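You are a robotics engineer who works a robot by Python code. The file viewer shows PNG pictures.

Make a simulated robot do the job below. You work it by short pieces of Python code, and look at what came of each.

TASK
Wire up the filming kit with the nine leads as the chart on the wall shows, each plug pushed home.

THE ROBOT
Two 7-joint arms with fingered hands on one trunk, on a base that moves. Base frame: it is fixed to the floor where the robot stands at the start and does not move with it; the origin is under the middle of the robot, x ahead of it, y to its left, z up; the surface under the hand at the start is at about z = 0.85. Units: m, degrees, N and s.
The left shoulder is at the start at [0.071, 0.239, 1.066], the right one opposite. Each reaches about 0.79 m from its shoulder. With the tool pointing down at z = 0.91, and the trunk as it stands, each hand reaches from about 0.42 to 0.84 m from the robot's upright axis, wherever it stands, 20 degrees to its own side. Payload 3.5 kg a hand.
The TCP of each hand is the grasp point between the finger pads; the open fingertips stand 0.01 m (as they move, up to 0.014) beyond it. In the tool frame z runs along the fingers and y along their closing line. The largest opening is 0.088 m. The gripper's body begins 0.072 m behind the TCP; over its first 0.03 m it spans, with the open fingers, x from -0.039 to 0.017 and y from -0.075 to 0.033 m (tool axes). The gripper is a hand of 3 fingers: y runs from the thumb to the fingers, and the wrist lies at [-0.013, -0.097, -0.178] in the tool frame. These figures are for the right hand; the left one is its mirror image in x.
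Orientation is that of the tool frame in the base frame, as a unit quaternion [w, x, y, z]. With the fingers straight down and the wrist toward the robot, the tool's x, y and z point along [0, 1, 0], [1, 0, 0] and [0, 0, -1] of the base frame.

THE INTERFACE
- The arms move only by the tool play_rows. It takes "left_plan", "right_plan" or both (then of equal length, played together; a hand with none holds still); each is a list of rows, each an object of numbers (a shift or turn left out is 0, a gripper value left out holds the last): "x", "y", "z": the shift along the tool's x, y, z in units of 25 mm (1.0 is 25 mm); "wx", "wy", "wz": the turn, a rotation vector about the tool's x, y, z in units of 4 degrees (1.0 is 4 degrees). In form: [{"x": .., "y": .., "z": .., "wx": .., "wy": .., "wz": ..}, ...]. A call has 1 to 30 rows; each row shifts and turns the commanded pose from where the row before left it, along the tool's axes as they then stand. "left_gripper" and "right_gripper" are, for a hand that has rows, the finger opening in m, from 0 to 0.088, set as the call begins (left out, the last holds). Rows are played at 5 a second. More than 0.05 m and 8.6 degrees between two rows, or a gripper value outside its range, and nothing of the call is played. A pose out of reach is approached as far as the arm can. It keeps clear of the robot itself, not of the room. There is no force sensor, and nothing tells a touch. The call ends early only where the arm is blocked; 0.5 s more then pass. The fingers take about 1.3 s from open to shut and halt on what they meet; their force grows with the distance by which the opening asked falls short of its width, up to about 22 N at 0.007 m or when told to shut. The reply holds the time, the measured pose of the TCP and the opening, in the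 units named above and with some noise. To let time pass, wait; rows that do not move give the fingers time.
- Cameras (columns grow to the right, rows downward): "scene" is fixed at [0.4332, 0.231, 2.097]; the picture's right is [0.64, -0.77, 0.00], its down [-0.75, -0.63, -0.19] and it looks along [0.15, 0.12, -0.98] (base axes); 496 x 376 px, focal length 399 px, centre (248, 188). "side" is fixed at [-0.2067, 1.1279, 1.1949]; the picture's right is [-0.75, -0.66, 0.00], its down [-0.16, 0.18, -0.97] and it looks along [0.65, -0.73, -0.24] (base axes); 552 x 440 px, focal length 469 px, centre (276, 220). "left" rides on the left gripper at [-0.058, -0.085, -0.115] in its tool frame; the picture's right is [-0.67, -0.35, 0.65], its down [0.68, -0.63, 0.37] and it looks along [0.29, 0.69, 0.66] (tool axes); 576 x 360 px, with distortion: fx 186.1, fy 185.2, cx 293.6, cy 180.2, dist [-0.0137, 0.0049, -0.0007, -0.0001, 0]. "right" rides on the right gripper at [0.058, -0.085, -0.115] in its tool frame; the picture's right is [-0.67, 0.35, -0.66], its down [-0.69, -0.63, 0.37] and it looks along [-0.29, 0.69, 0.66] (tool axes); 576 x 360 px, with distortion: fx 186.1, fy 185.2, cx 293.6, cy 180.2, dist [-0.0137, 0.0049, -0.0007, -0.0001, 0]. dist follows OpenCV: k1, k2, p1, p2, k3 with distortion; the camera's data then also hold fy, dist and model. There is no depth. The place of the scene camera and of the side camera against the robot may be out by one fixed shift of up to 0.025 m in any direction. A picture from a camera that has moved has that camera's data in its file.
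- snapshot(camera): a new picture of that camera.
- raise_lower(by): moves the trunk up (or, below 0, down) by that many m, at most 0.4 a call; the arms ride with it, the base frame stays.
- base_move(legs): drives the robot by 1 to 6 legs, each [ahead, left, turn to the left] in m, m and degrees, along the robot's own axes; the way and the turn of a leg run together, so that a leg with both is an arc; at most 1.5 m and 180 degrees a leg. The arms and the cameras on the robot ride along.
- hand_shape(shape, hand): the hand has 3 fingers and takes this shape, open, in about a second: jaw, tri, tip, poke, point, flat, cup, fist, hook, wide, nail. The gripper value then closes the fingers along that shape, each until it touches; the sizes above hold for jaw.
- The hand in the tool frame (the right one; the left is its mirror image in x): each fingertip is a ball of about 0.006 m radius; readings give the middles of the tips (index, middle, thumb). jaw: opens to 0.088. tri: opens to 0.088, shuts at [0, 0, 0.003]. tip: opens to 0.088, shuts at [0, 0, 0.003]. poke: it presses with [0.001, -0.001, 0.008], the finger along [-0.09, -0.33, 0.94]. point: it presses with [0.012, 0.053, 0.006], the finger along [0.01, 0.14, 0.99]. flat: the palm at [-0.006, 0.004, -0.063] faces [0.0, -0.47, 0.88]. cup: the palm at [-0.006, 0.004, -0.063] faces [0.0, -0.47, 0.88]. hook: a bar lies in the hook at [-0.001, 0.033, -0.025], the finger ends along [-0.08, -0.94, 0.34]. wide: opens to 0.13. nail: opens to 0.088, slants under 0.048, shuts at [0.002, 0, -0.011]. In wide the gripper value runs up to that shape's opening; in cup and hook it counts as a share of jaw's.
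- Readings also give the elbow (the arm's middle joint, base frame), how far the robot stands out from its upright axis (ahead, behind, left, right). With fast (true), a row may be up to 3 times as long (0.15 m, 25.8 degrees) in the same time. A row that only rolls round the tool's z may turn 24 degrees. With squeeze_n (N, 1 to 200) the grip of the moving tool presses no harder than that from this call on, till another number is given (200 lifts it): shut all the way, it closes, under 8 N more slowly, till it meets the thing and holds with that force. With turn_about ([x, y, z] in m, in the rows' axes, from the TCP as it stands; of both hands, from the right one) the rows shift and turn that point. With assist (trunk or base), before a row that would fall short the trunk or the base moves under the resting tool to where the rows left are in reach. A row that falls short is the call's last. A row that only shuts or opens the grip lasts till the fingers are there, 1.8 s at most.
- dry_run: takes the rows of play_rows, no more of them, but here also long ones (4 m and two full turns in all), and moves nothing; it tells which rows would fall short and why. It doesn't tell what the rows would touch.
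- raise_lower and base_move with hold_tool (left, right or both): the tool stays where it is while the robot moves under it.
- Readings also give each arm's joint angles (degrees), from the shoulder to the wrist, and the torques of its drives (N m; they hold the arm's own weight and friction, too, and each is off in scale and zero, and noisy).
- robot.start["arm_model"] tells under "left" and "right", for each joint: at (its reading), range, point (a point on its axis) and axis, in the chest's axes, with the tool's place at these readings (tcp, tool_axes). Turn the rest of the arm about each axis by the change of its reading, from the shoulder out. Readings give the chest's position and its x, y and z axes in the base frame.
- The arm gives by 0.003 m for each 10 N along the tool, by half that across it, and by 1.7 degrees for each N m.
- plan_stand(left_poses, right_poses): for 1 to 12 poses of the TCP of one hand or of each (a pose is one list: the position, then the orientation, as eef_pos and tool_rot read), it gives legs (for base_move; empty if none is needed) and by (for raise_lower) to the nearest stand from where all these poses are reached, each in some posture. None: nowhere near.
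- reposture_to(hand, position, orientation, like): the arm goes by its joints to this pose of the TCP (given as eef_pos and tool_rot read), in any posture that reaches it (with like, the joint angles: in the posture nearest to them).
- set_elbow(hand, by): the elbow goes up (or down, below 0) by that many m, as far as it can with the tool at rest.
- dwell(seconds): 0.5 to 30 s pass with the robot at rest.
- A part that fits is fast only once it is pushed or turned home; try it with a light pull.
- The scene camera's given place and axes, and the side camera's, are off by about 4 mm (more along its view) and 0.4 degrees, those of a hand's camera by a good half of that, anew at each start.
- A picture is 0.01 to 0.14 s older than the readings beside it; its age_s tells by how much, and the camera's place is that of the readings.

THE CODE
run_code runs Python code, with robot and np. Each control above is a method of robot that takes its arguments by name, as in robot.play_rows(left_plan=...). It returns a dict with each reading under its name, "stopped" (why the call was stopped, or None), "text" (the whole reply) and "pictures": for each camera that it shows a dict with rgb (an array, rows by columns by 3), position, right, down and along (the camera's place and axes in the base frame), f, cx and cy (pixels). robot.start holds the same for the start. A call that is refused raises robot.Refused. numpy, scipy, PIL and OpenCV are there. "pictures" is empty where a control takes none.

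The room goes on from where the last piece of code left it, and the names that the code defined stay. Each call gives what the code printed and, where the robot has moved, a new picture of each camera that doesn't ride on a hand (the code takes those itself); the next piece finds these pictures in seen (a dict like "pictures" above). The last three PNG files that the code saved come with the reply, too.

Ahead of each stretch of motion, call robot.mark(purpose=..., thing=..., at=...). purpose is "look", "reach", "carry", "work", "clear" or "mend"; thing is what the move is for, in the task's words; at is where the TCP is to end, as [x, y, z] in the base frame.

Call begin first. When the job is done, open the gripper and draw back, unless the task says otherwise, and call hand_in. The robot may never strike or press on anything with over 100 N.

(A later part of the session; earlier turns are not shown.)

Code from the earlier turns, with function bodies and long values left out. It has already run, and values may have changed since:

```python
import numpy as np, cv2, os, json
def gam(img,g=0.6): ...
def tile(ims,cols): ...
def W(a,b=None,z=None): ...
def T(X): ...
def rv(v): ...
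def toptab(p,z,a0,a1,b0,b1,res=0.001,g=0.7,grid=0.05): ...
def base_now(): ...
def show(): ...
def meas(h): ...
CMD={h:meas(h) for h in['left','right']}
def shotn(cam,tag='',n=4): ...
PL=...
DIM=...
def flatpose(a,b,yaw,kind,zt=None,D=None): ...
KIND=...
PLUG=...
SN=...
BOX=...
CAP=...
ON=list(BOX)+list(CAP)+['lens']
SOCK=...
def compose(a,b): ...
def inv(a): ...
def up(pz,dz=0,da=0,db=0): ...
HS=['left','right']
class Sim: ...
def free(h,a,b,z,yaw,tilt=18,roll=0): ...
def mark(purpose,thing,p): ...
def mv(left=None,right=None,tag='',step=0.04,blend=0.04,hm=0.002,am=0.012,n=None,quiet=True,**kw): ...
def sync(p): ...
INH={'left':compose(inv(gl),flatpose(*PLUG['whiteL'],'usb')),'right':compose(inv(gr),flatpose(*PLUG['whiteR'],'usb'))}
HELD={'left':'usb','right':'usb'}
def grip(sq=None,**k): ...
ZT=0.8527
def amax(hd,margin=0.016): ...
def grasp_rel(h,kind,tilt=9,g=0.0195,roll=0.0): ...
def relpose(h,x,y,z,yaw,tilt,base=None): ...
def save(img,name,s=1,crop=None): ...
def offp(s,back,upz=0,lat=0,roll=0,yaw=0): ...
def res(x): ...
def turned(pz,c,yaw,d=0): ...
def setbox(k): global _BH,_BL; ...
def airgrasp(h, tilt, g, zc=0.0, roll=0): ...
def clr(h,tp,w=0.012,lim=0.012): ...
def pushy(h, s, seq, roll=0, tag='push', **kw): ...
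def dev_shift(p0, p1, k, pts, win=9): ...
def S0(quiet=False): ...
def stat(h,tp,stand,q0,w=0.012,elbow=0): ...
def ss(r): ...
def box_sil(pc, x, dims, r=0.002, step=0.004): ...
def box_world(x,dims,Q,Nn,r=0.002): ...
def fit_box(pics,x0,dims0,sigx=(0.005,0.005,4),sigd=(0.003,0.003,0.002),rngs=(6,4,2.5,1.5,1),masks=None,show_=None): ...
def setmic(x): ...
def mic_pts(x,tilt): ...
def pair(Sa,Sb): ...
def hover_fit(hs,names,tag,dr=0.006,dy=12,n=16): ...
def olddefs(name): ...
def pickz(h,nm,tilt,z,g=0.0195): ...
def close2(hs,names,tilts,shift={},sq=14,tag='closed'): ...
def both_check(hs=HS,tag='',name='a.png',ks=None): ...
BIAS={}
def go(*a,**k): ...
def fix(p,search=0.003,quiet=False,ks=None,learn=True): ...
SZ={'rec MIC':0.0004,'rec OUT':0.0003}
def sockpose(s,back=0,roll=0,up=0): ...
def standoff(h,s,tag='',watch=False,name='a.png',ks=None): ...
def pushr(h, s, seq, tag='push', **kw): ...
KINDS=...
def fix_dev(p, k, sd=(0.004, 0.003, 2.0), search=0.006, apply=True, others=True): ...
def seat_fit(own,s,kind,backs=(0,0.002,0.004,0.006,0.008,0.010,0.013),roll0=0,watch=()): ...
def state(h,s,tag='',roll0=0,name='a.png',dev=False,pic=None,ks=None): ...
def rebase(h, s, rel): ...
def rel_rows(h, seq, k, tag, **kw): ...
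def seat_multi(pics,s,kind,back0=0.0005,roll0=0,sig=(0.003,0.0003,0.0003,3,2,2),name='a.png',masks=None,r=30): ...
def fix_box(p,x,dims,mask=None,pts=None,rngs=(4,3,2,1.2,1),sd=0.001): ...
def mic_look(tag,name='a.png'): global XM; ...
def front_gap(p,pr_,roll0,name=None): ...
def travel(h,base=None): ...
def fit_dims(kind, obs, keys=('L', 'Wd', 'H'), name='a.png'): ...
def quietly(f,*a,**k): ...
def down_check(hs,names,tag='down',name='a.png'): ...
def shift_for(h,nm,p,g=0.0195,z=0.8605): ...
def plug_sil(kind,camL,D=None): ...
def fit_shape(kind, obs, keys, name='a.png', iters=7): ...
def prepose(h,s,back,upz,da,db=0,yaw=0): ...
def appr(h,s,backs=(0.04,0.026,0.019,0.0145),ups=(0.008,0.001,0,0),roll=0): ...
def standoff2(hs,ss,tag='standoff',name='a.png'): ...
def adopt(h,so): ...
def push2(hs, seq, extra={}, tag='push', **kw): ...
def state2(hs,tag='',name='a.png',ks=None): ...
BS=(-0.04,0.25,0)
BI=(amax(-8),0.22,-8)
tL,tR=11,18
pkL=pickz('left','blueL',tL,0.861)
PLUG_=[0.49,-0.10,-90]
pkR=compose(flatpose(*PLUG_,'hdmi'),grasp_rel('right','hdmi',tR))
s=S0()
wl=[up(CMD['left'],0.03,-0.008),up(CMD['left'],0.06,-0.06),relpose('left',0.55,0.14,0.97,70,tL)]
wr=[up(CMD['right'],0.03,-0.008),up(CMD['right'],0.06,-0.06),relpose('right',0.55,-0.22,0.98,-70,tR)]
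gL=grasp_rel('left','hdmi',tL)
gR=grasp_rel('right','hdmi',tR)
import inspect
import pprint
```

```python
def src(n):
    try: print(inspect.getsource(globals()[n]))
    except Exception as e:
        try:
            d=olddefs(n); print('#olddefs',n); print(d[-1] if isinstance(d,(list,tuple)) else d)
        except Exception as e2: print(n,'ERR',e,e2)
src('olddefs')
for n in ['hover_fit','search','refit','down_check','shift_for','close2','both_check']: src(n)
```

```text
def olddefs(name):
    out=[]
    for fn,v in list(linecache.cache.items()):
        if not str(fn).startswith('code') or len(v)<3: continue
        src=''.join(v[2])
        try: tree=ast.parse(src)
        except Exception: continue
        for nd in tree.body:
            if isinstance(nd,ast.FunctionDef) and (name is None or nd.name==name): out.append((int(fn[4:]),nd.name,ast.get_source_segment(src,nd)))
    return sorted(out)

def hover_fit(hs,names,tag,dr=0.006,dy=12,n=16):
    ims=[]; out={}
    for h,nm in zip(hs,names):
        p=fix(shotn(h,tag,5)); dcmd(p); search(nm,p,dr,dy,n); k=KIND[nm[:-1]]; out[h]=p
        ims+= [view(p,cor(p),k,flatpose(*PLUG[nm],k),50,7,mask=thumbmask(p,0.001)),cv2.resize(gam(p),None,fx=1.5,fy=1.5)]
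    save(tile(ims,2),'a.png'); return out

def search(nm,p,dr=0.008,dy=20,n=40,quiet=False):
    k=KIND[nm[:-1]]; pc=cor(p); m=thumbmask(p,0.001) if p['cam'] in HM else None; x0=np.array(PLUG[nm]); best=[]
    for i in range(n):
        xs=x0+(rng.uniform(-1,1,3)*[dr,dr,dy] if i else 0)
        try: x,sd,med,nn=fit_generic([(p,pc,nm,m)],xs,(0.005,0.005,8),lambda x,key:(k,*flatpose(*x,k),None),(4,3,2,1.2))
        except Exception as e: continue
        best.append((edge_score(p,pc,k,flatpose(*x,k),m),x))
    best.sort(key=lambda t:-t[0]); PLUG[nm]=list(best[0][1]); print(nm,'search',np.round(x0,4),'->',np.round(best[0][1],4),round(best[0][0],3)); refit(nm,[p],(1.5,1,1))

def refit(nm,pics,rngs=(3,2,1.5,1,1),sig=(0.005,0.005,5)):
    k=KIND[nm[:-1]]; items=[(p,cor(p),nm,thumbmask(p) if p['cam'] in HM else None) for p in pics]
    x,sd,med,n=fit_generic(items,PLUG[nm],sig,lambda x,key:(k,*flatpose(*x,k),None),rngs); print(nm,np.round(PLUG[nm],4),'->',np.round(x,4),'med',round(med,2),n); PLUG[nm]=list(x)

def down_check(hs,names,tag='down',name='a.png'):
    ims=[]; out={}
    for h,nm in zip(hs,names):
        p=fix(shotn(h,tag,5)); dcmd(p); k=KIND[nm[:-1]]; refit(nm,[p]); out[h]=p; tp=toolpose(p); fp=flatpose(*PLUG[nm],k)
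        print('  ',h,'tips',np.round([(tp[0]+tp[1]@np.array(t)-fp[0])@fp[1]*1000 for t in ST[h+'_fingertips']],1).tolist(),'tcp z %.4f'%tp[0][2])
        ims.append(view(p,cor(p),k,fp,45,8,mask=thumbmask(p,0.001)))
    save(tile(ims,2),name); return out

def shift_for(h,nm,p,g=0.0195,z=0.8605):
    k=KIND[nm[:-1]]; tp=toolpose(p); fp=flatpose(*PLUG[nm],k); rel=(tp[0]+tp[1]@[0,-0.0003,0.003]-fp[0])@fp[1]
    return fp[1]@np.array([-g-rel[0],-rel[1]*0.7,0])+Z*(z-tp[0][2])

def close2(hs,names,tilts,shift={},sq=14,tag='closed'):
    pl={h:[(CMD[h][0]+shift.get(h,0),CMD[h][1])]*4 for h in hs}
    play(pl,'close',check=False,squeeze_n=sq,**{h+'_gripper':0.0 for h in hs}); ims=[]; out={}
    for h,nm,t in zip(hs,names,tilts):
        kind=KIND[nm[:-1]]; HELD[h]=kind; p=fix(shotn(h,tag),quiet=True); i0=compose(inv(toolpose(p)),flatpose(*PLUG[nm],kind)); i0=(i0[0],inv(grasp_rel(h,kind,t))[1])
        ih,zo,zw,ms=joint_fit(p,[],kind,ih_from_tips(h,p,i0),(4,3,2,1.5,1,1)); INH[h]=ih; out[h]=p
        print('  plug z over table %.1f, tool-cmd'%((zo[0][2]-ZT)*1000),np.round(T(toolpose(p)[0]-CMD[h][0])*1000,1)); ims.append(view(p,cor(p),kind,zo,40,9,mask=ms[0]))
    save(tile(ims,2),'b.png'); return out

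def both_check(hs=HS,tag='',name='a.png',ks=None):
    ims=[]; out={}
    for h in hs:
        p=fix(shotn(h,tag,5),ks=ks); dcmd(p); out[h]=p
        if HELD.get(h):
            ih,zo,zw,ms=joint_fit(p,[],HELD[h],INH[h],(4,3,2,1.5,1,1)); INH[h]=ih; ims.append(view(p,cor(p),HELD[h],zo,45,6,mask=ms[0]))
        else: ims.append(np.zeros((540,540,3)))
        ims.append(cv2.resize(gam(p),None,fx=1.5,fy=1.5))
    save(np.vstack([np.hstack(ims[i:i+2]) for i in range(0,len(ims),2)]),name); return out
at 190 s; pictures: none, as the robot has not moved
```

```python
for n in ['standoff2','adopt','state2','push2','seat_fit','seat_multi','joint_fit','rel_rows']: src(n)
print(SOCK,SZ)
```

```text
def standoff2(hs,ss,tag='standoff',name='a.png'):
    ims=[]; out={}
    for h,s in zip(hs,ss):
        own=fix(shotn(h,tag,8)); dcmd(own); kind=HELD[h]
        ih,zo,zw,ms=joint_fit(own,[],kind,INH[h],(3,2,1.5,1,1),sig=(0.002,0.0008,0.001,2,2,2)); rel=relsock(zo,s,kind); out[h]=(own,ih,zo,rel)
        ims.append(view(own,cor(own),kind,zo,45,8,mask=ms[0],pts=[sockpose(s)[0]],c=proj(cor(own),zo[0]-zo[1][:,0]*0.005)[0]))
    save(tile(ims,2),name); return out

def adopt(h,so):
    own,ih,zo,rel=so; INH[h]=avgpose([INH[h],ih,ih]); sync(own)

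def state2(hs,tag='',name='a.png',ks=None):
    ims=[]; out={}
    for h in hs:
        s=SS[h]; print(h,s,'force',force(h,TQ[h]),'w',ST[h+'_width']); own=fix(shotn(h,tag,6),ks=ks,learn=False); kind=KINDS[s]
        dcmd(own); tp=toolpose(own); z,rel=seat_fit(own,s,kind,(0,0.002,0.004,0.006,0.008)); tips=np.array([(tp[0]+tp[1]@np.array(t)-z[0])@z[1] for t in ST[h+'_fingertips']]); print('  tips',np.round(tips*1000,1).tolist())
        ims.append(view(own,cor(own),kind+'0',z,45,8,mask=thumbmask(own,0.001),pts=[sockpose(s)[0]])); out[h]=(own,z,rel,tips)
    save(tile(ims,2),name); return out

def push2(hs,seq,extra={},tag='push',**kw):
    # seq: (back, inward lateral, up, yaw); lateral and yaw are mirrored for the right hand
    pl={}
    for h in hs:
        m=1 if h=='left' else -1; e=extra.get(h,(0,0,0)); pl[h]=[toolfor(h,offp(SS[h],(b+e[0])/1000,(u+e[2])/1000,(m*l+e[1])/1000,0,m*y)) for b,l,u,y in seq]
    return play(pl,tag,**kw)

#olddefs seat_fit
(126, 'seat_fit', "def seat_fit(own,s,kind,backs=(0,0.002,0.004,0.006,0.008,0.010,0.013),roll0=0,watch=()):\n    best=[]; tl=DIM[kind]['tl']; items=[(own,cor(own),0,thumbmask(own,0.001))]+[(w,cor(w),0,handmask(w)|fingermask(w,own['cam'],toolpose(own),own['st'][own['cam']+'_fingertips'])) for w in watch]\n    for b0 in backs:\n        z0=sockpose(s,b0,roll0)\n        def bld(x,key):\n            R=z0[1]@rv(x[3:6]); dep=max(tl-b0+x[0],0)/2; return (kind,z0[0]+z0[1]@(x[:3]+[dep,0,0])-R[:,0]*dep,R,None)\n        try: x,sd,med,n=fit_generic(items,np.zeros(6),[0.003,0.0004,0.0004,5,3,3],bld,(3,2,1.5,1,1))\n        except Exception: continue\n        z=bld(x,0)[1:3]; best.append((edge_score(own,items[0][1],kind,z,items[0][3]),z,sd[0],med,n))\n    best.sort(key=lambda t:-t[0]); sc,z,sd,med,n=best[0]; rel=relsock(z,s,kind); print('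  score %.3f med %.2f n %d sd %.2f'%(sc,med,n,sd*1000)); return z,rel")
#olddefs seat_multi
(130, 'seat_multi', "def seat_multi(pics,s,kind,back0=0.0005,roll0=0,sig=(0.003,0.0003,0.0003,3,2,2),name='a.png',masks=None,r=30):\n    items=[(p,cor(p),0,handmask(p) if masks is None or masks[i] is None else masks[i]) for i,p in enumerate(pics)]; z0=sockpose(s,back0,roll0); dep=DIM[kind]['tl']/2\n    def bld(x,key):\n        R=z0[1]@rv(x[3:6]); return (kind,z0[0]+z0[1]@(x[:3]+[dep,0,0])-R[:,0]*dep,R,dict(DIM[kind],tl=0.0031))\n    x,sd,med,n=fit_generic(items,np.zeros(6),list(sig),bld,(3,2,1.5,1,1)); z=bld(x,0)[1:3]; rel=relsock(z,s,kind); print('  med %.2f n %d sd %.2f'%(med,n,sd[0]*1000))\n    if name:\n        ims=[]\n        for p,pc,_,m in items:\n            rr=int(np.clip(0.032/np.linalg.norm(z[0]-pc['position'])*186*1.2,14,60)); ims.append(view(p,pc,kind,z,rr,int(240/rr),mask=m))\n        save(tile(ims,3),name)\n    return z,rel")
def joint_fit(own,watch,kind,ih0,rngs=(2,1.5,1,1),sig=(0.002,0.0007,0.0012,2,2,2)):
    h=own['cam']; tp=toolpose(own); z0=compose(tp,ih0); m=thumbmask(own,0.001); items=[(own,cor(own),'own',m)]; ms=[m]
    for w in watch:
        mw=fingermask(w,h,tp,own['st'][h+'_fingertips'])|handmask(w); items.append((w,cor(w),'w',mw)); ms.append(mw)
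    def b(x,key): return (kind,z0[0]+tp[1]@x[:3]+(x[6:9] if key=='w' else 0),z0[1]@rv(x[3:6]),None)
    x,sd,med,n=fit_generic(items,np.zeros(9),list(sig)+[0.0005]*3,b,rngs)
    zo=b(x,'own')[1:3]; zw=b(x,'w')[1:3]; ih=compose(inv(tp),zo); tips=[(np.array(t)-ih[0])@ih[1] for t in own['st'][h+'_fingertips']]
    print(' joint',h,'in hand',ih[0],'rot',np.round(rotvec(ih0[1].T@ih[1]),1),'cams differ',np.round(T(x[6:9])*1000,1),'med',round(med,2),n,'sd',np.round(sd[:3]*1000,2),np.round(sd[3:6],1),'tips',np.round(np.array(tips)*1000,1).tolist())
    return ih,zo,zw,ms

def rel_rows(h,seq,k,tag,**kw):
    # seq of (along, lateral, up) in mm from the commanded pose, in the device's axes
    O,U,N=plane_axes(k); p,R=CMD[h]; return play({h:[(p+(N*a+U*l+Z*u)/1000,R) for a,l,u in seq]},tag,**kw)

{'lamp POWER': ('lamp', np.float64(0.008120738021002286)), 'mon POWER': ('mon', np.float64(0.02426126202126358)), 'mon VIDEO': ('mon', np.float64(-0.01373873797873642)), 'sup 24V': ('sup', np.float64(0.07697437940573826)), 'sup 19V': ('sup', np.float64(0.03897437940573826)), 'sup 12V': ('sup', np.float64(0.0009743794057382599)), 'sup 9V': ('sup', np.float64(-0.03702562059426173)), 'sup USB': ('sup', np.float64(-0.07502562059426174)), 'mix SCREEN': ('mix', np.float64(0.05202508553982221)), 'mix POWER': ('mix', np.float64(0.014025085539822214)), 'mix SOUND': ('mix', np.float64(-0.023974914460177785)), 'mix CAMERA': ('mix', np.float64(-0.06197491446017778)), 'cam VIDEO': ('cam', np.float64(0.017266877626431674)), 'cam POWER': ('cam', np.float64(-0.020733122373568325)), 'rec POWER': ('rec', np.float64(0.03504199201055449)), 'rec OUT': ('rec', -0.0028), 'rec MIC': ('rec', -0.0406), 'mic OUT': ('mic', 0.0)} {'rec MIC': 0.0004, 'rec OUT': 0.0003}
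at 190 s; pictures: none, as the robot has not moved
```

```python
import linecache
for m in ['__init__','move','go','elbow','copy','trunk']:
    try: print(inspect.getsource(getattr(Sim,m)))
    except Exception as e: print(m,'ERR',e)
print([m for m in dir(Sim) if not m.startswith('__')])
for n in ['S0','legs_to','toptab','faceview','zoom','trunk','chest_model']: src(n)
```

```text
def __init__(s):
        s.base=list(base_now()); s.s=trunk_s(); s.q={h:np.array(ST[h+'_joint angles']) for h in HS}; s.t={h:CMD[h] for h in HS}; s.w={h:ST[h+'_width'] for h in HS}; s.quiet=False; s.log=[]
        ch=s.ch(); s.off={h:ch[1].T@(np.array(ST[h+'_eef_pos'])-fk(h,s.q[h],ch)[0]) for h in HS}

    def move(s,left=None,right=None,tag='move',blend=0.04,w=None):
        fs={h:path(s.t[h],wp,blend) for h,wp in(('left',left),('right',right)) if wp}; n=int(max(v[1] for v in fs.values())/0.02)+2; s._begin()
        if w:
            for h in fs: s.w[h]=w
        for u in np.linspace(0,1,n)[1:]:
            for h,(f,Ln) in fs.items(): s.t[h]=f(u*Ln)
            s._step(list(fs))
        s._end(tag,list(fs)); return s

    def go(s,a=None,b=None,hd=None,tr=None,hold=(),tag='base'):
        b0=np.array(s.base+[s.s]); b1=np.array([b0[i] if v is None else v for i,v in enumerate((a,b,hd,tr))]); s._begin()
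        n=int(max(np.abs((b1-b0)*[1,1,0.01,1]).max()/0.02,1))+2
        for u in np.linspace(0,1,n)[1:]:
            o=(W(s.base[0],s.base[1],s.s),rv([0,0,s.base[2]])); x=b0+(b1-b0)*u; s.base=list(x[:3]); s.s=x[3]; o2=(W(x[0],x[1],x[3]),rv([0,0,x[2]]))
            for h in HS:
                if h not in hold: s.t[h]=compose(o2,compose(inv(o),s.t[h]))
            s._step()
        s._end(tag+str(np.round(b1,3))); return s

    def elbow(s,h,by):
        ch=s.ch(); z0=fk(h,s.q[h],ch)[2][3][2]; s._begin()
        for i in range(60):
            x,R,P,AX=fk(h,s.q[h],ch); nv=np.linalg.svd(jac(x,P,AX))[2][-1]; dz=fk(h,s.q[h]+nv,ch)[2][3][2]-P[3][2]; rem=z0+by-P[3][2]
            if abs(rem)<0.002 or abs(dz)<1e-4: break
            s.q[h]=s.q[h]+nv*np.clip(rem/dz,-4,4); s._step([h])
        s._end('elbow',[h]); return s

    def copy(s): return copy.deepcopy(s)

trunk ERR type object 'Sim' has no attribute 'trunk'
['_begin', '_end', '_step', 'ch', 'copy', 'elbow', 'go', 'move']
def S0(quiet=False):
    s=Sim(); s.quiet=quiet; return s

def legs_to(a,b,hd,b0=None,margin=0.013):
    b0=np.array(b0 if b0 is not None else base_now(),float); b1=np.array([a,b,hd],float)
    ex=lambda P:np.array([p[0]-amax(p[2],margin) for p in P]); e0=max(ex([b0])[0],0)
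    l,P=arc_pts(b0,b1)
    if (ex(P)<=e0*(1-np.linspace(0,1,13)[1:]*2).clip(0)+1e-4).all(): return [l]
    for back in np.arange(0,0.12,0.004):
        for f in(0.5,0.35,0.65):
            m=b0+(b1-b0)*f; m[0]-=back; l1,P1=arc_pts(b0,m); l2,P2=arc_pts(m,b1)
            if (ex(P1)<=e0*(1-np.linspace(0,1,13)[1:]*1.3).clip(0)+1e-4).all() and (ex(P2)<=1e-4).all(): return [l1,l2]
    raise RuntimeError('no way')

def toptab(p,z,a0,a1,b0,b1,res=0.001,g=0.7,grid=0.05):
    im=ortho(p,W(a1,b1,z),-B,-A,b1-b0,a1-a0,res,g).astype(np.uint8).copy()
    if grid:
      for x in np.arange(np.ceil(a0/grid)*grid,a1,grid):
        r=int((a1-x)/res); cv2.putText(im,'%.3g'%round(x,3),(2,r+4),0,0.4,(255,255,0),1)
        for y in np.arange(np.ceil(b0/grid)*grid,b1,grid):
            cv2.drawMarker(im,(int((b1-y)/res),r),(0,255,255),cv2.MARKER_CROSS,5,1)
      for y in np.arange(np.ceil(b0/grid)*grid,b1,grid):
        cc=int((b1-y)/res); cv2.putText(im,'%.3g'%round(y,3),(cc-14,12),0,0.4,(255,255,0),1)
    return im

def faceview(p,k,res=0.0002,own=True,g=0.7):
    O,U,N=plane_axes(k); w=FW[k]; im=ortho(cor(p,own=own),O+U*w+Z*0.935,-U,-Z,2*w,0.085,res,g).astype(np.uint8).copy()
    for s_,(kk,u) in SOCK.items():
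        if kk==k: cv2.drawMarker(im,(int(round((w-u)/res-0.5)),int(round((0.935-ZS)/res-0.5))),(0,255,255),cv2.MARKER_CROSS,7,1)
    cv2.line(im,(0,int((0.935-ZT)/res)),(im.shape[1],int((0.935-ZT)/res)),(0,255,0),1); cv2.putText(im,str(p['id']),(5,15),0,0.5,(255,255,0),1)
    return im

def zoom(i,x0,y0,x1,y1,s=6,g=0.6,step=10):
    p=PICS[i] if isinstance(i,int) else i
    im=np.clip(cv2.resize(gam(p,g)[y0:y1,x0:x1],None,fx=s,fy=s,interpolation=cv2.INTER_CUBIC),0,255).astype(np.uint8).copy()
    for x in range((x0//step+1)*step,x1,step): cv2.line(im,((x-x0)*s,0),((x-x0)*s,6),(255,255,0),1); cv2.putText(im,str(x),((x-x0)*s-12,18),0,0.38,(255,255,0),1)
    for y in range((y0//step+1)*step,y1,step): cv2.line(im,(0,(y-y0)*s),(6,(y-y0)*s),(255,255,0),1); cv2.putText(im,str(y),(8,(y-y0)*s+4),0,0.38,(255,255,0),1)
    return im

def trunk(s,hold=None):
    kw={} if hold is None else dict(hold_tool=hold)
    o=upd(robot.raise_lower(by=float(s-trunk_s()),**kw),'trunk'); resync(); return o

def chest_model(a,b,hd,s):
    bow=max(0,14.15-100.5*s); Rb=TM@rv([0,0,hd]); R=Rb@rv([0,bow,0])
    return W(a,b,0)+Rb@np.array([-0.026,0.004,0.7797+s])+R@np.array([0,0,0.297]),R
at 190 s; pictures: none, as the robot has not moved
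```

```python
for h in HS:
    p=fix(shotn(h,'pre-release',4),learn=False,quiet=True); sync(p)
RL=relpose('left',0.55,0.14,0.97,70,11); RR=relpose('right',0.55,-0.22,0.98,-70,18)
s=S0(); s.w={'left':0.03,'right':0.03}
s.move([up(CMD['left'],0.03,-0.008),up(CMD['left'],0.06,-0.06),RL],[up(CMD['right'],0.03,-0.008),up(CMD['right'],0.06,-0.06),RR],'retreat')
for h in HS: print(h,T(CMD[h][0]),T(meas(h)[0]))
sc=shotn('scene','',4); sd=shotn('side','',4)
save(tile([toptab(sc,ZT+0.003,0.3,0.98,-0.37,0.73,0.001)],1),'a.png'); save(cv2.resize(gam(sd),None,fx=2,fy=2),'b.png')
```

```text
retreat | arms apart 210
   l lim 14(j5) q4 63 sv 0.072 hand 11 mid2/mon arm 32 wrist/lampp q [137  74 -84 118 113 -92  80] el [0.4  0.77 1.13]
   r lim 22(j5) q4 61 sv 0.075 hand 10 mid2/mix arm 67 ua3/table q [ 116   84  -59  121  115 -108   74] el [ 0.36 -0.1   1.08]
left [0.7422 0.518  0.8947] [0.7424 0.5159 0.8947]
right [0.7428 0.2123 0.8943] [0.7428 0.2132 0.8943]
at 190 s; pictures: a.png, b.png
```

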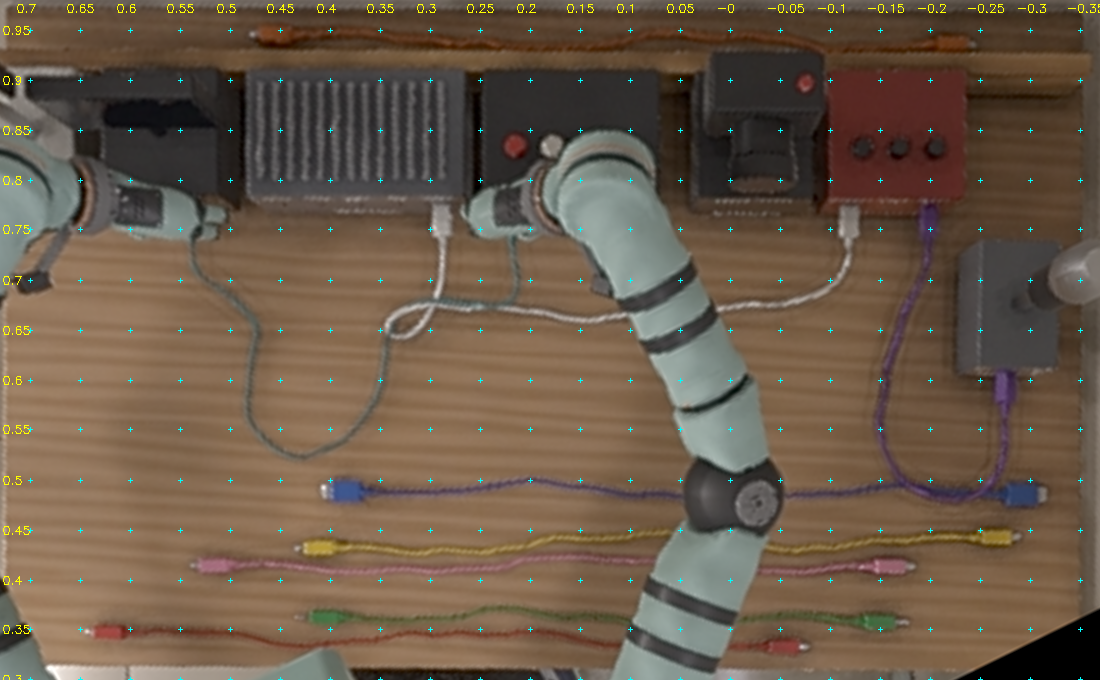

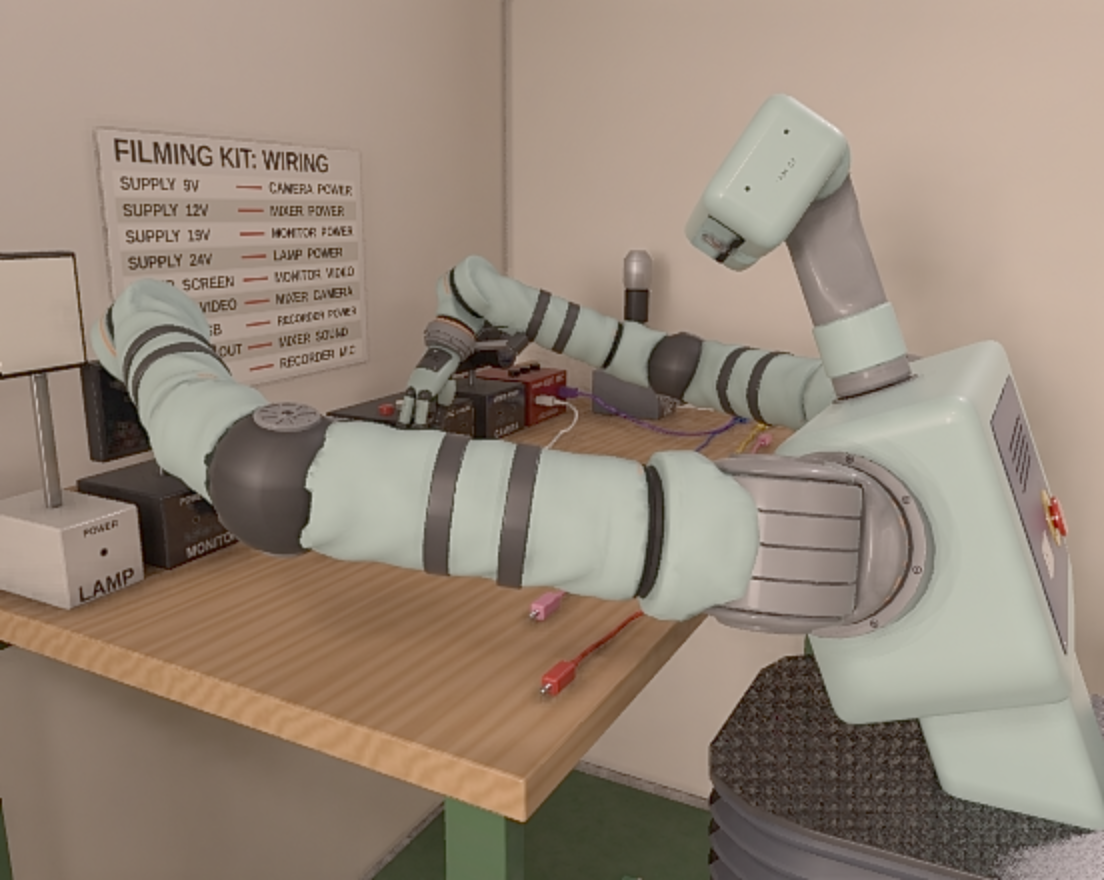

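```python
mark('clear','teal lead (MIXER SCREEN - MONITOR VIDEO)',RL[0])
grip(sq=14,left=0.03,right=0.03)
for h in HS: HELD[h]=None
mv([up(CMD['left'],0.03,-0.008),up(CMD['left'],0.06,-0.06),RL],[up(CMD['right'],0.03,-0.008),up(CMD['right'],0.06,-0.06),RR],'retreat')
o=both_check(HS,'after teal')
show()
```

```text
left w 0.0298 [[-0.0045, 0.0204, 0.0031], [0.0086, 0.0207, 0.0037], [-0.0007, -0.0218, 0.0022]]
right w 0.0287 [[0.0048, 0.0213, 0.003], [-0.0098, 0.0209, 0.0034], [0.0, -0.0217, 0.003]]
  retreat left at [0.6045 0.492  0.9705] err mm [-0.1 -2.4  0.5] deg [-0.09  0.06 -0.18] w 0.0298
  retreat right at [0.5975 0.1343 0.9798] err mm [-3.4 -0.1 -0.2] deg [-0.16  0.06 -0.09] w 0.0287
 fix 155 left after teal {'sup': 27, 'lamp': 2} med 0.07 max 0.18 [-0.3  1.1  0.2] [-0.05 -0.04 -0.12] sd 0.32
 tool minus cmd [-0.45 -1.6   0.1 ] [-0.08  0.15 -0.32]
 fix 156 right after teal {'mix': 18, 'sup': 19, 'rec': 12} med 0.17 max 0.55 [-2.8 -0.9  0.4] [ 0.13 -0.02 -0.01] sd 0.32
 tool minus cmd [-3.67 -1.17  1.01] [-0.04 -0.02 -0.13]
t 195.2 base [ 0.053  0.36  -0.6  ] trunk [-0.072, 0.383] chest [0.1434 0.3594 0.9752] bow 22.2 out [0.601, 0.256, 0.48, 0.527]
left [0.6045 0.492  0.9705] w 0.0298 elbow [0.3974 0.7738 1.1222] q [135.8, 74.1, -82.8, 118.2, 112.6, -92.8, 80.3]
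right [0.5975 0.1343 0.9798] w 0.0287 elbow [ 0.3678 -0.1081  1.0742] q [116.2, 83.7, -58.7, 121.6, 115.3, -109.2, 74.8]
at 195 s; pictures: scene, side, a.png
```

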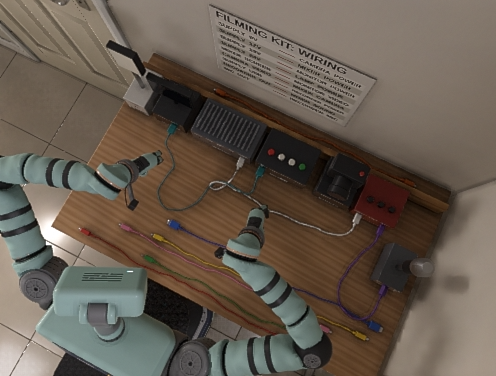

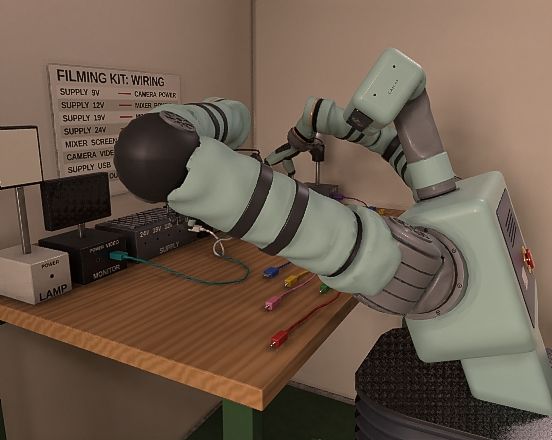

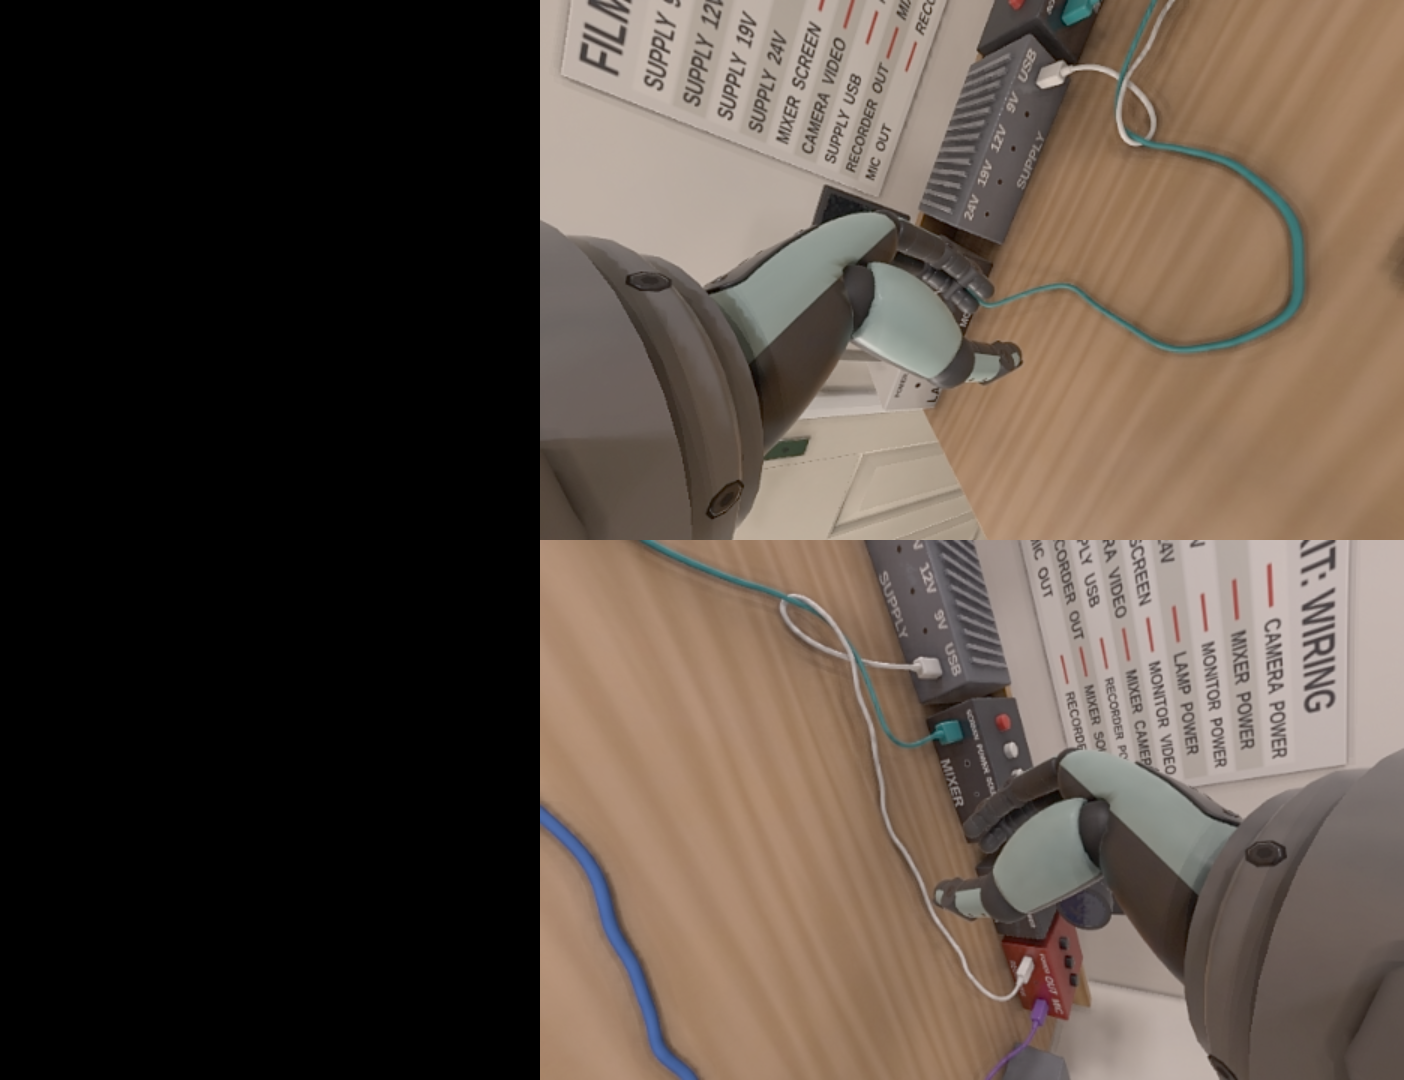

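```python
for n in ['hand_spheres','clear_mat','setbox','spheres','worst']: src(n)
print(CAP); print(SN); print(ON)
```

```text
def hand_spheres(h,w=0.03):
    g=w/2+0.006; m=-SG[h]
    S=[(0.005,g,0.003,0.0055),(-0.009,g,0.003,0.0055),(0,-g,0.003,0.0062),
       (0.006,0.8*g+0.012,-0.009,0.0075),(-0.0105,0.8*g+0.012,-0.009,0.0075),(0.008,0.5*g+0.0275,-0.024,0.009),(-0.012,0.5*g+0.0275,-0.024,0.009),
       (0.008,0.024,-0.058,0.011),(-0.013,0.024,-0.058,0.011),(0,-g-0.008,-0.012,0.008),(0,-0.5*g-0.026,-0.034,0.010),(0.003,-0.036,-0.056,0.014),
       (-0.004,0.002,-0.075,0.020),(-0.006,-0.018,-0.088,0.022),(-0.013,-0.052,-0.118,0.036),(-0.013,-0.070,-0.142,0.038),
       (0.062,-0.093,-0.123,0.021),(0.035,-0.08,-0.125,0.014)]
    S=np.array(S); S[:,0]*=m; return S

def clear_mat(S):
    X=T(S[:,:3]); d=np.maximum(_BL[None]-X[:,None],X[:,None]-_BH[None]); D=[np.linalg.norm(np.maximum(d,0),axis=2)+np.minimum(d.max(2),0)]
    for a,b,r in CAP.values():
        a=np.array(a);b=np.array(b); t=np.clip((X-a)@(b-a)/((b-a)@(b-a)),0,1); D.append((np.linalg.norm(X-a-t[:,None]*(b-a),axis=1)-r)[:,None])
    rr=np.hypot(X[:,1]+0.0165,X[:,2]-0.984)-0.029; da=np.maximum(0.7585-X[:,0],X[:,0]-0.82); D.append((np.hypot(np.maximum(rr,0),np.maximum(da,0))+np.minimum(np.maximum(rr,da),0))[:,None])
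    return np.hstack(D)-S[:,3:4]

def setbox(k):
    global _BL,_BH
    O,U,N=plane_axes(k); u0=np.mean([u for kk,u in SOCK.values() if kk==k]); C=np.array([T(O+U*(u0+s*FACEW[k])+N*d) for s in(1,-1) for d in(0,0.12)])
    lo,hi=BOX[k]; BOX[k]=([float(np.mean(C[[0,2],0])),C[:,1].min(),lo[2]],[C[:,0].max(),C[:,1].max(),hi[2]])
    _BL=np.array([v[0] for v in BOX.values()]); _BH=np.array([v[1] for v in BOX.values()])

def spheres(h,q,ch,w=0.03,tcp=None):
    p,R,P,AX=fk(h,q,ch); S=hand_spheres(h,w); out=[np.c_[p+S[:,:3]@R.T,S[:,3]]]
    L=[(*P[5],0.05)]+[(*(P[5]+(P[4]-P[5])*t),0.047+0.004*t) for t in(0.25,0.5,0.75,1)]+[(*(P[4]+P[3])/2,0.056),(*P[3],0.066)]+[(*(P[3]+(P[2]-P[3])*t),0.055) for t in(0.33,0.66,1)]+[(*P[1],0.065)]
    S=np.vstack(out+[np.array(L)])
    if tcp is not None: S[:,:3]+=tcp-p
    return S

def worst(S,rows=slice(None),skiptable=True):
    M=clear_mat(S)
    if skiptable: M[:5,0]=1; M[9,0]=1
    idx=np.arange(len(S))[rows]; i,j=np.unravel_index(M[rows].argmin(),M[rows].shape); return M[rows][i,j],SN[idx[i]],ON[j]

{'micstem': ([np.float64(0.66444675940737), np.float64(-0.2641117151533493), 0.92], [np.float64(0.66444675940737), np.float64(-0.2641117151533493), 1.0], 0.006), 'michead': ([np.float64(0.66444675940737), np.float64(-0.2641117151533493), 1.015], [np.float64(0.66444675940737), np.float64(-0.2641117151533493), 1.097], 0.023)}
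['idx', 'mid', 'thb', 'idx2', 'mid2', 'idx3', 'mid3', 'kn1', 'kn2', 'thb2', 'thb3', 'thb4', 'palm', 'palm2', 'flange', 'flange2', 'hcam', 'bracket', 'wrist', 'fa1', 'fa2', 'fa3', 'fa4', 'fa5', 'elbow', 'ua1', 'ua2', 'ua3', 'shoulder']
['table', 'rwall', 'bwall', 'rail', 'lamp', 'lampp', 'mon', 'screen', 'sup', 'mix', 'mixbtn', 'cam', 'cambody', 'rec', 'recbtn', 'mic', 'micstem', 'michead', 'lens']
at 195 s; pictures: none, as the robot has not moved
```

```python
def simblue(BS,BI,tR=20,tL=11,wait=(0.60,0.33,0.97,35),quiet=False,rret=(0.55,-0.14,0.98,-70,18)):
    s=S0(quiet); s.go(*BS)
    hl=pickz('left','blueL',tL,0.875); s.move([up(hl,0.03),hl,pickz('left','blueL',tL,0.861)],None,'pickL',w=0.034)
    s.w['left']=0.02
    gR=compose(flatpose(0.489,-0.10,-90,'hdmi'),grasp_rel('right','hdmi',tR))
    s.move([up(s.t['left'],0.02),up(s.t['left'],0.02,0,0.21)],[up(gR,0.06)],'drag',w=0.02)
    s.move(None,[gR],'pickR',w=0.034)
    iL=inv(grasp_rel('left','hdmi',tL)); iR=inv(grasp_rel('right','hdmi',tR))
    tf=lambda ih,pp:compose(pp,inv(ih))
    pre=lambda ih,sk,back,u:tf(ih,offp(sk,back,u))
    # pose relative to the stand BI, expressed at BS
    def carry(pose):
        o=(W(BS[0],BS[1],0),rv([0,0,BS[2]])); o2=(W(BI[0],BI[1],0),rv([0,0,BI[2]])); return compose(o,compose(inv(o2),pose))
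    wl=free('left',*wait,tL)
    s.move([up(s.t['left'],0.04,0,-0.03),carry(wl)],[up(s.t['right'],0.05),carry(pre(iR,'cam VIDEO',0.06,0.03))],'lift',w=0.02)
    s.go(*BI)
    s.move(None,[pre(iR,'cam VIDEO',0.03,0.005),pre(iR,'cam VIDEO',0.0,0)],'insR')
    s.move(None,[up(s.t['right'],0.025,-0.015),up(s.t['right'],0.06,-0.07),relpose('right',*rret,BI)],'retR',w=0.028)
    s.move([pre(iL,'mix CAMERA',0.06,0.03),pre(iL,'mix CAMERA',0.03,0.005),pre(iL,'mix CAMERA',0.0,0)],None,'insL')
    return s
for BI in[(amax(-8),0.245,-8),(amax(0),0.235,0)]:
    print(BI); simblue((-0.04,0.25,0),BI)
```

```text
(np.float64(0.05277115669058349), 0.245, -8)
base[-0.04   0.25   0.    -0.078] | arms apart 211
   l lim 26(j4) q4 118 sv 0.117 hand 130 idx3/table arm 114 shoulder/table q [136  74 -83 118 113 -93  80] el [0.3  0.67 1.13]
   r lim 23(j4) q4 121 sv 0.091 hand 139 idx3/table arm 91 elbow/rwall q [ 116   83  -59  121  115 -109   74] el [ 0.28 -0.21  1.08]
pickL | arms apart 169
   l lim 17(j4) q4 120 sv 0.107 hand 21 idx3/table arm 91 flange/table q [134  63 -96 127 102 -99 120] el [0.34 0.62 1.12]
drag | arms apart 181
   l lim 12(j4) q4 126 sv 0.096 hand 39 idx3/table arm 108 flange/table q [126 104 -94 130  96 -84  78] el [0.18 0.76 1.08]
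   r lim 16(j4) q4 122 sv 0.078 hand 80 idx3/table arm 49 elbow/rwall q [ 106   99  -63  128  106 -106   82] el [ 0.21 -0.25  1.06]
pickR | arms apart 334
   r lim 12(j4) q4 129 sv 0.078 hand 20 idx3/table arm 45 elbow/rwall q [ 99  99 -66 132  94 -98  85] el [ 0.21 -0.26  1.05]
lift | arms apart 247
   l lim 14(j4) q4 121 sv 0.097 hand 50 idx3/table arm 119 flange/table q [133  86 -81 121 119 -75  39] el [0.26 0.71 1.11]
   r lim 13(j4) q4 81 sv 0.078 hand 40 idx3/table arm 46 elbow/rwall q [101  64 -51  81 139 -89 -37] el [ 0.35 -0.16  1.01]
base[ 0.053  0.245 -8.    -0.078] | arms apart 247
   l lim 23(j4) q4 121 sv 0.104 hand 130 idx3/table arm 86 shoulder/table q [133  86 -81 121 119 -75  39] el [0.41 0.66 1.11]
   r lim 25(j5) q4 81 sv 0.088 hand 66 mid/cam arm 74 flange/lens q [101  64 -51  81 139 -89 -37] el [ 0.38 -0.21  1.01]
insR | arms apart 252
   r lim 26(j5) q4 61 sv 0.071 hand 6 mid/cam arm 10 flange/lens q [103  52 -52  61 137 -91 -47] el [ 0.42 -0.17  0.99]
retR | arms apart 208
   r lim 23(j5) q4 64 sv 0.074 hand 16 mid/cam arm 24 flange/lens q [ 133   71  -77  118  115 -105   84] el [ 0.34 -0.2   1.12]
insL | arms apart 41
   l lim 25(j4) q4 48 sv 0.055 hand 4 mid2/mix arm 57 flange/mixbtn q [119  29 -71  48 130 -75 -21] el [0.52 0.4  1.03]
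(np.float64(0.063), 0.235, 0)
base[-0.04   0.25   0.    -0.078] | arms apart 211
   l lim 26(j4) q4 118 sv 0.117 hand 130 idx3/table arm 114 shoulder/table q [136  74 -83 118 113 -93  80] el [0.3  0.67 1.13]
   r lim 23(j4) q4 121 sv 0.091 hand 139 idx3/table arm 91 elbow/rwall q [ 116   83  -59  121  115 -109   74] el [ 0.28 -0.21  1.08]
pickL | arms apart 169
   l lim 17(j4) q4 120 sv 0.107 hand 21 idx3/table arm 91 flange/table q [134  63 -96 127 102 -99 120] el [0.34 0.62 1.12]
drag | arms apart 181
   l lim 12(j4) q4 126 sv 0.096 hand 39 idx3/table arm 108 flange/table q [126 104 -94 130  96 -84  78] el [0.18 0.76 1.08]
   r lim 16(j4) q4 122 sv 0.078 hand 80 idx3/table arm 49 elbow/rwall q [ 106   99  -63  128  106 -106   82] el [ 0.21 -0.25  1.06]
pickR | arms apart 334
   r lim 12(j4) q4 129 sv 0.078 hand 20 idx3/table arm 45 elbow/rwall q [ 99  99 -66 132  94 -98  85] el [ 0.21 -0.26  1.05]
lift | arms apart 247
   l lim 14(j4) q4 116 sv 0.097 hand 51 idx3/table arm 121 flange/table q [131  75 -79 116 118 -73  37] el [0.3  0.67 1.12]
   r lim 13(j4) q4 93 sv 0.078 hand 39 idx3/table arm 45 elbow/rwall q [ 97  81 -53  93 142 -82 -38] el [ 0.29 -0.22  1.02]
base[ 0.063  0.235  0.    -0.078] | arms apart 247
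   l lim 28(j4) q4 116 sv 0.102 hand 130 idx3/table arm 97 shoulder/table q [131  75 -79 116 118 -73  37] el [0.41 0.66 1.12]
   r lim 22(j5) q4 93 sv 0.092 hand 66 mid/cam arm 66 elbow/rwall q [ 97  81 -53  93 142 -82 -38] el [ 0.39 -0.24  1.02]
insR | arms apart 252
   r lim 23(j5) q4 77 sv 0.083 hand 6 mid/cam arm 10 flange/lens q [ 98  71 -55  77 140 -84 -45] el [ 0.43 -0.2   1.  ]
retR | arms apart 152
   r lim 20(j5) q4 79 sv 0.085 hand 16 mid/cam arm 23 flange/lens q [ 133   71  -77  118  115 -105   84] el [ 0.41 -0.17  1.12]
insL | arms apart -10
   l lim 26(j4) q4 28 sv 0.027 hand 4 mid2/mix arm 57 flange/mixbtn q [123  11 -66  28 132 -80 -30] el [0.49 0.36 1.03]
at 195 s; pictures: none, as the robot has not moved
```

```python
BS=(-0.04,0.25,0); tL,tR=11,20
hl=pickz('left','blueL',tL,0.875)
mark('reach','blue lead (CAMERA VIDEO - MIXER CAMERA), left plug',pickz('left','blueL',tL,0.861)[0])
go(*BS)
mv([up(hl,0.03),hl],None,'hover',left_gripper=0.034)
o=hover_fit(['left'],['blueL'],'hover blueL')
```

```text
legs [[-0.093, -0.111, 0.6]]
  hover left at [0.49   0.3716 0.8781] err mm [0.  0.5 3.1] deg [ 0.1  -0.14  0.08] w 0.033
 fix 157 left hover blueL {'sup': 27} med 0.05 max 0.24 [-0.2 -0.5  0.2] [ 0.01 -0.01 -0.01] sd 0.43
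 tool minus cmd [-0.05 -0.42  2.5 ] [ 0.22 -0.08  0.17]
blueL search [ 0.4886  0.3912 89.4255] -> [ 0.4883  0.3913 89.9611] 0.383
blueL [ 0.4883  0.3913 89.9611] -> [ 0.4882  0.3915 90.0918] med 0.09 59
at 198 s; pictures: scene, side, a.png
```

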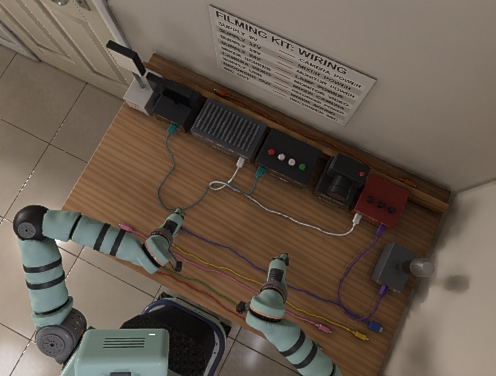

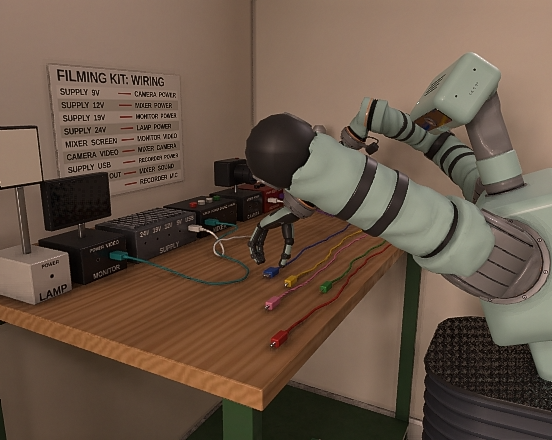

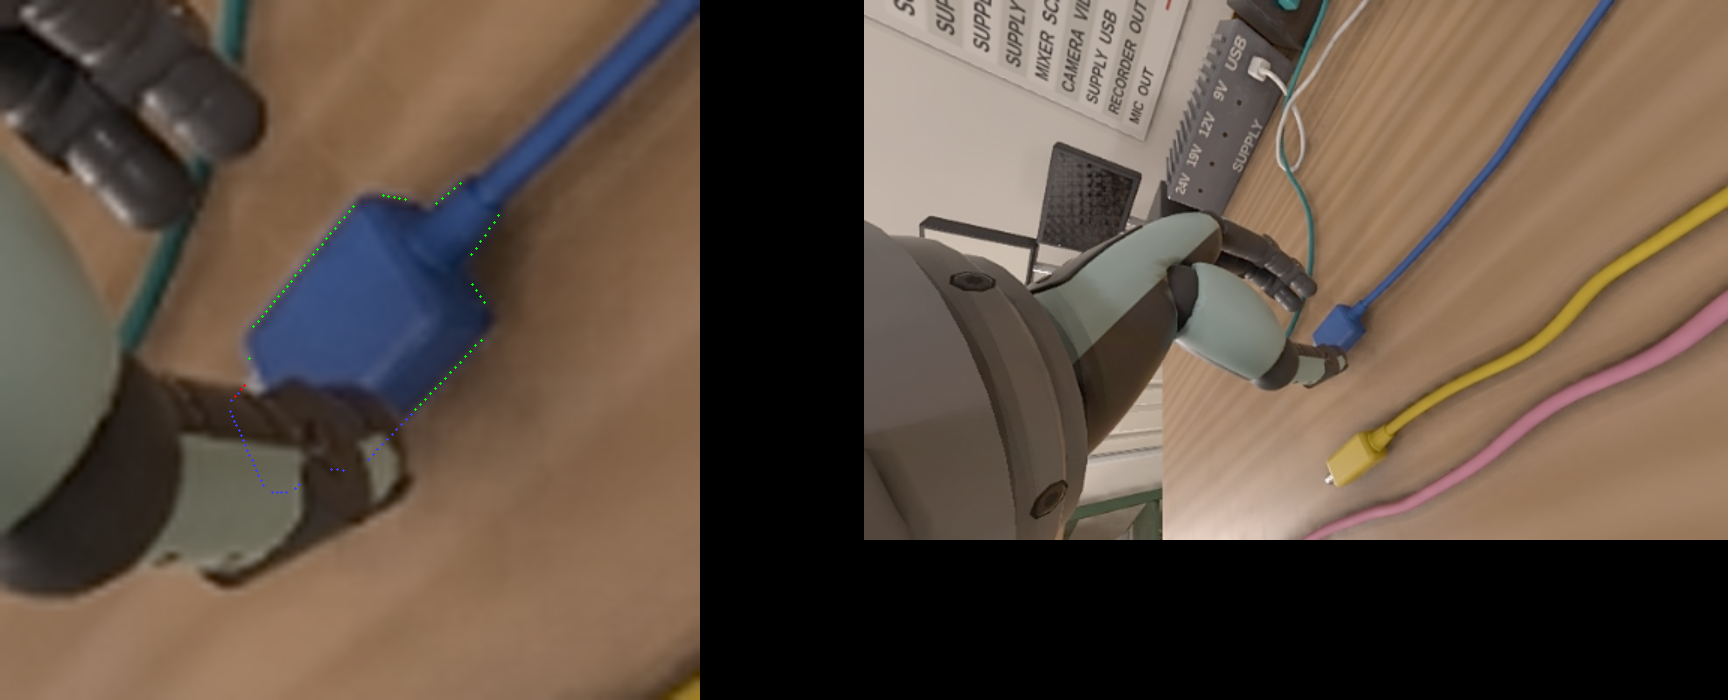

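```python
sync(o['left'])
mv([pickz('left','blueL',tL,0.861)],None,'down',step=0.012,hm=-0.01)
d=down_check(['left'],['blueL']); print(T(shift_for('left','blueL',d['left']))*1000)
```

```text
down left at [0.4889 0.3734 0.8611] err mm [-0.9  2.1  0.1] deg [-0.3  -0.06 -0.09] w 0.0335
 fix 158 left down {'sup': 27} med 0.05 max 0.29 [ 0.3  0.3 -0.3] [0.04 0.01 0.02] sd 0.40
 tool minus cmd [-0.14  1.08  0.  ] [-0.29  0.1  -0.14]
blueL [ 0.4882  0.3915 90.0918] -> [ 0.4885  0.3918 89.983 ] med 0.09 54
   left tips [[-24.1, -24.3, -0.6], [-10.5, -24.1, 1.8], [-18.3, 21.6, 1.4]] tcp z 0.8610
[-0.5439 -0.6745 -0.502 ]
at 199 s; pictures: scene, side, a.png
```

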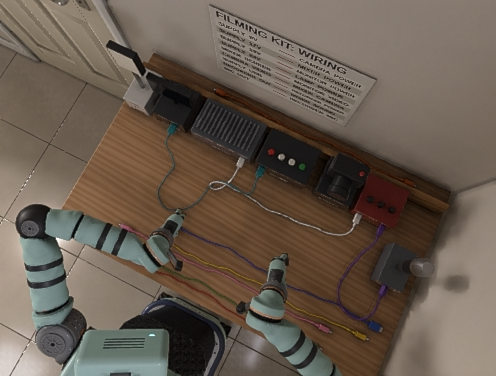

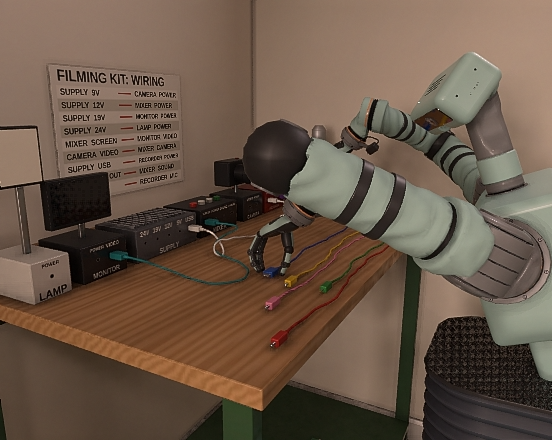

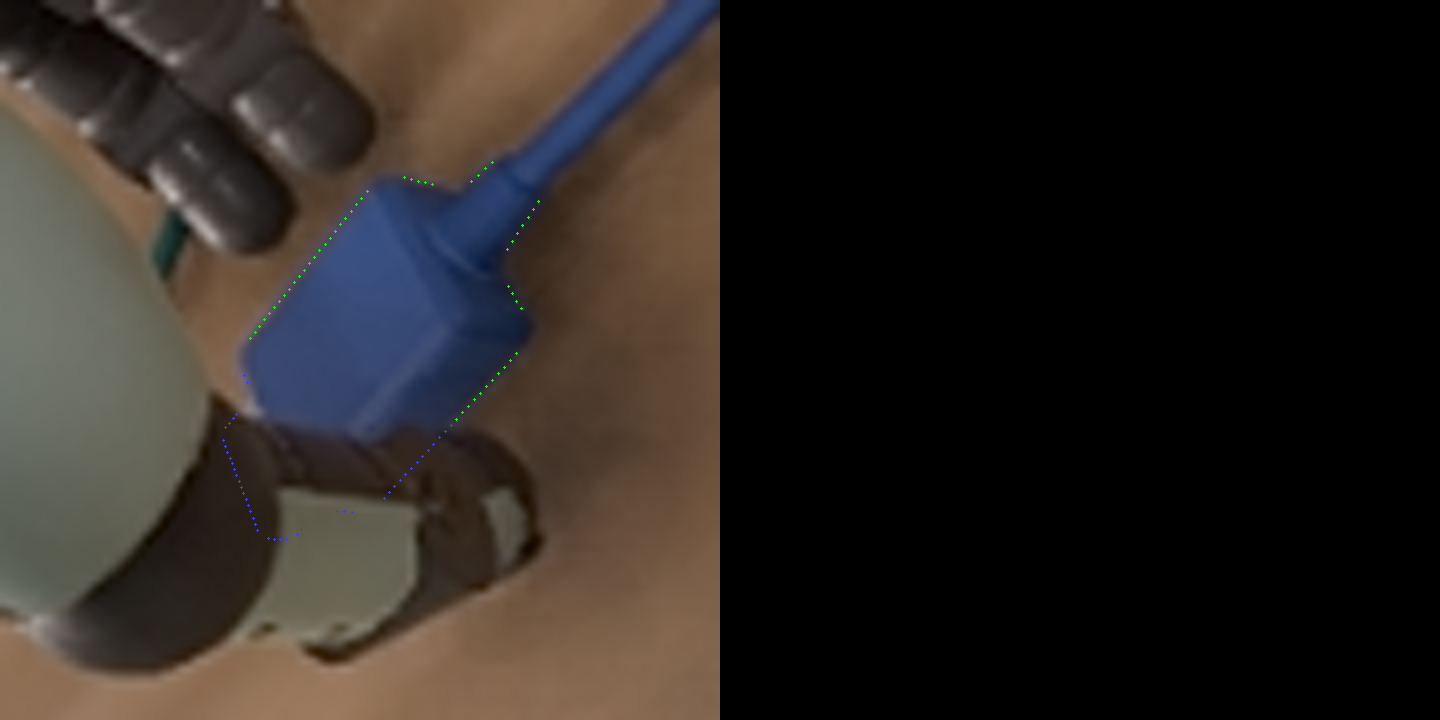

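```python
c=close2(['left'],['blueL'],[tL],{'left':shift_for('left','blueL',d['left'])})
```

```text
close left at [0.488  0.3709 0.8618] err mm [-1.2  0.2  1.3] deg [-0.23 -0.16  0.06] w 0.0164
 joint left in hand [ 0.0191 -0.001   0.0067] rot [-1.2  0.9  2.3] cams differ [0. 0. 0.] med 0.13 49 sd [0.4  0.53 0.66] [1.5 1.3 1. ] tips [[-24.7, -14.7, -2.9], [-9.9, -13.5, 0.3], [-19.4, 15.7, 1.3]]
  plug z over table 5.5, tool-cmd [0.5 0.6 0.8]
at 201 s; pictures: scene, side, b.png
```

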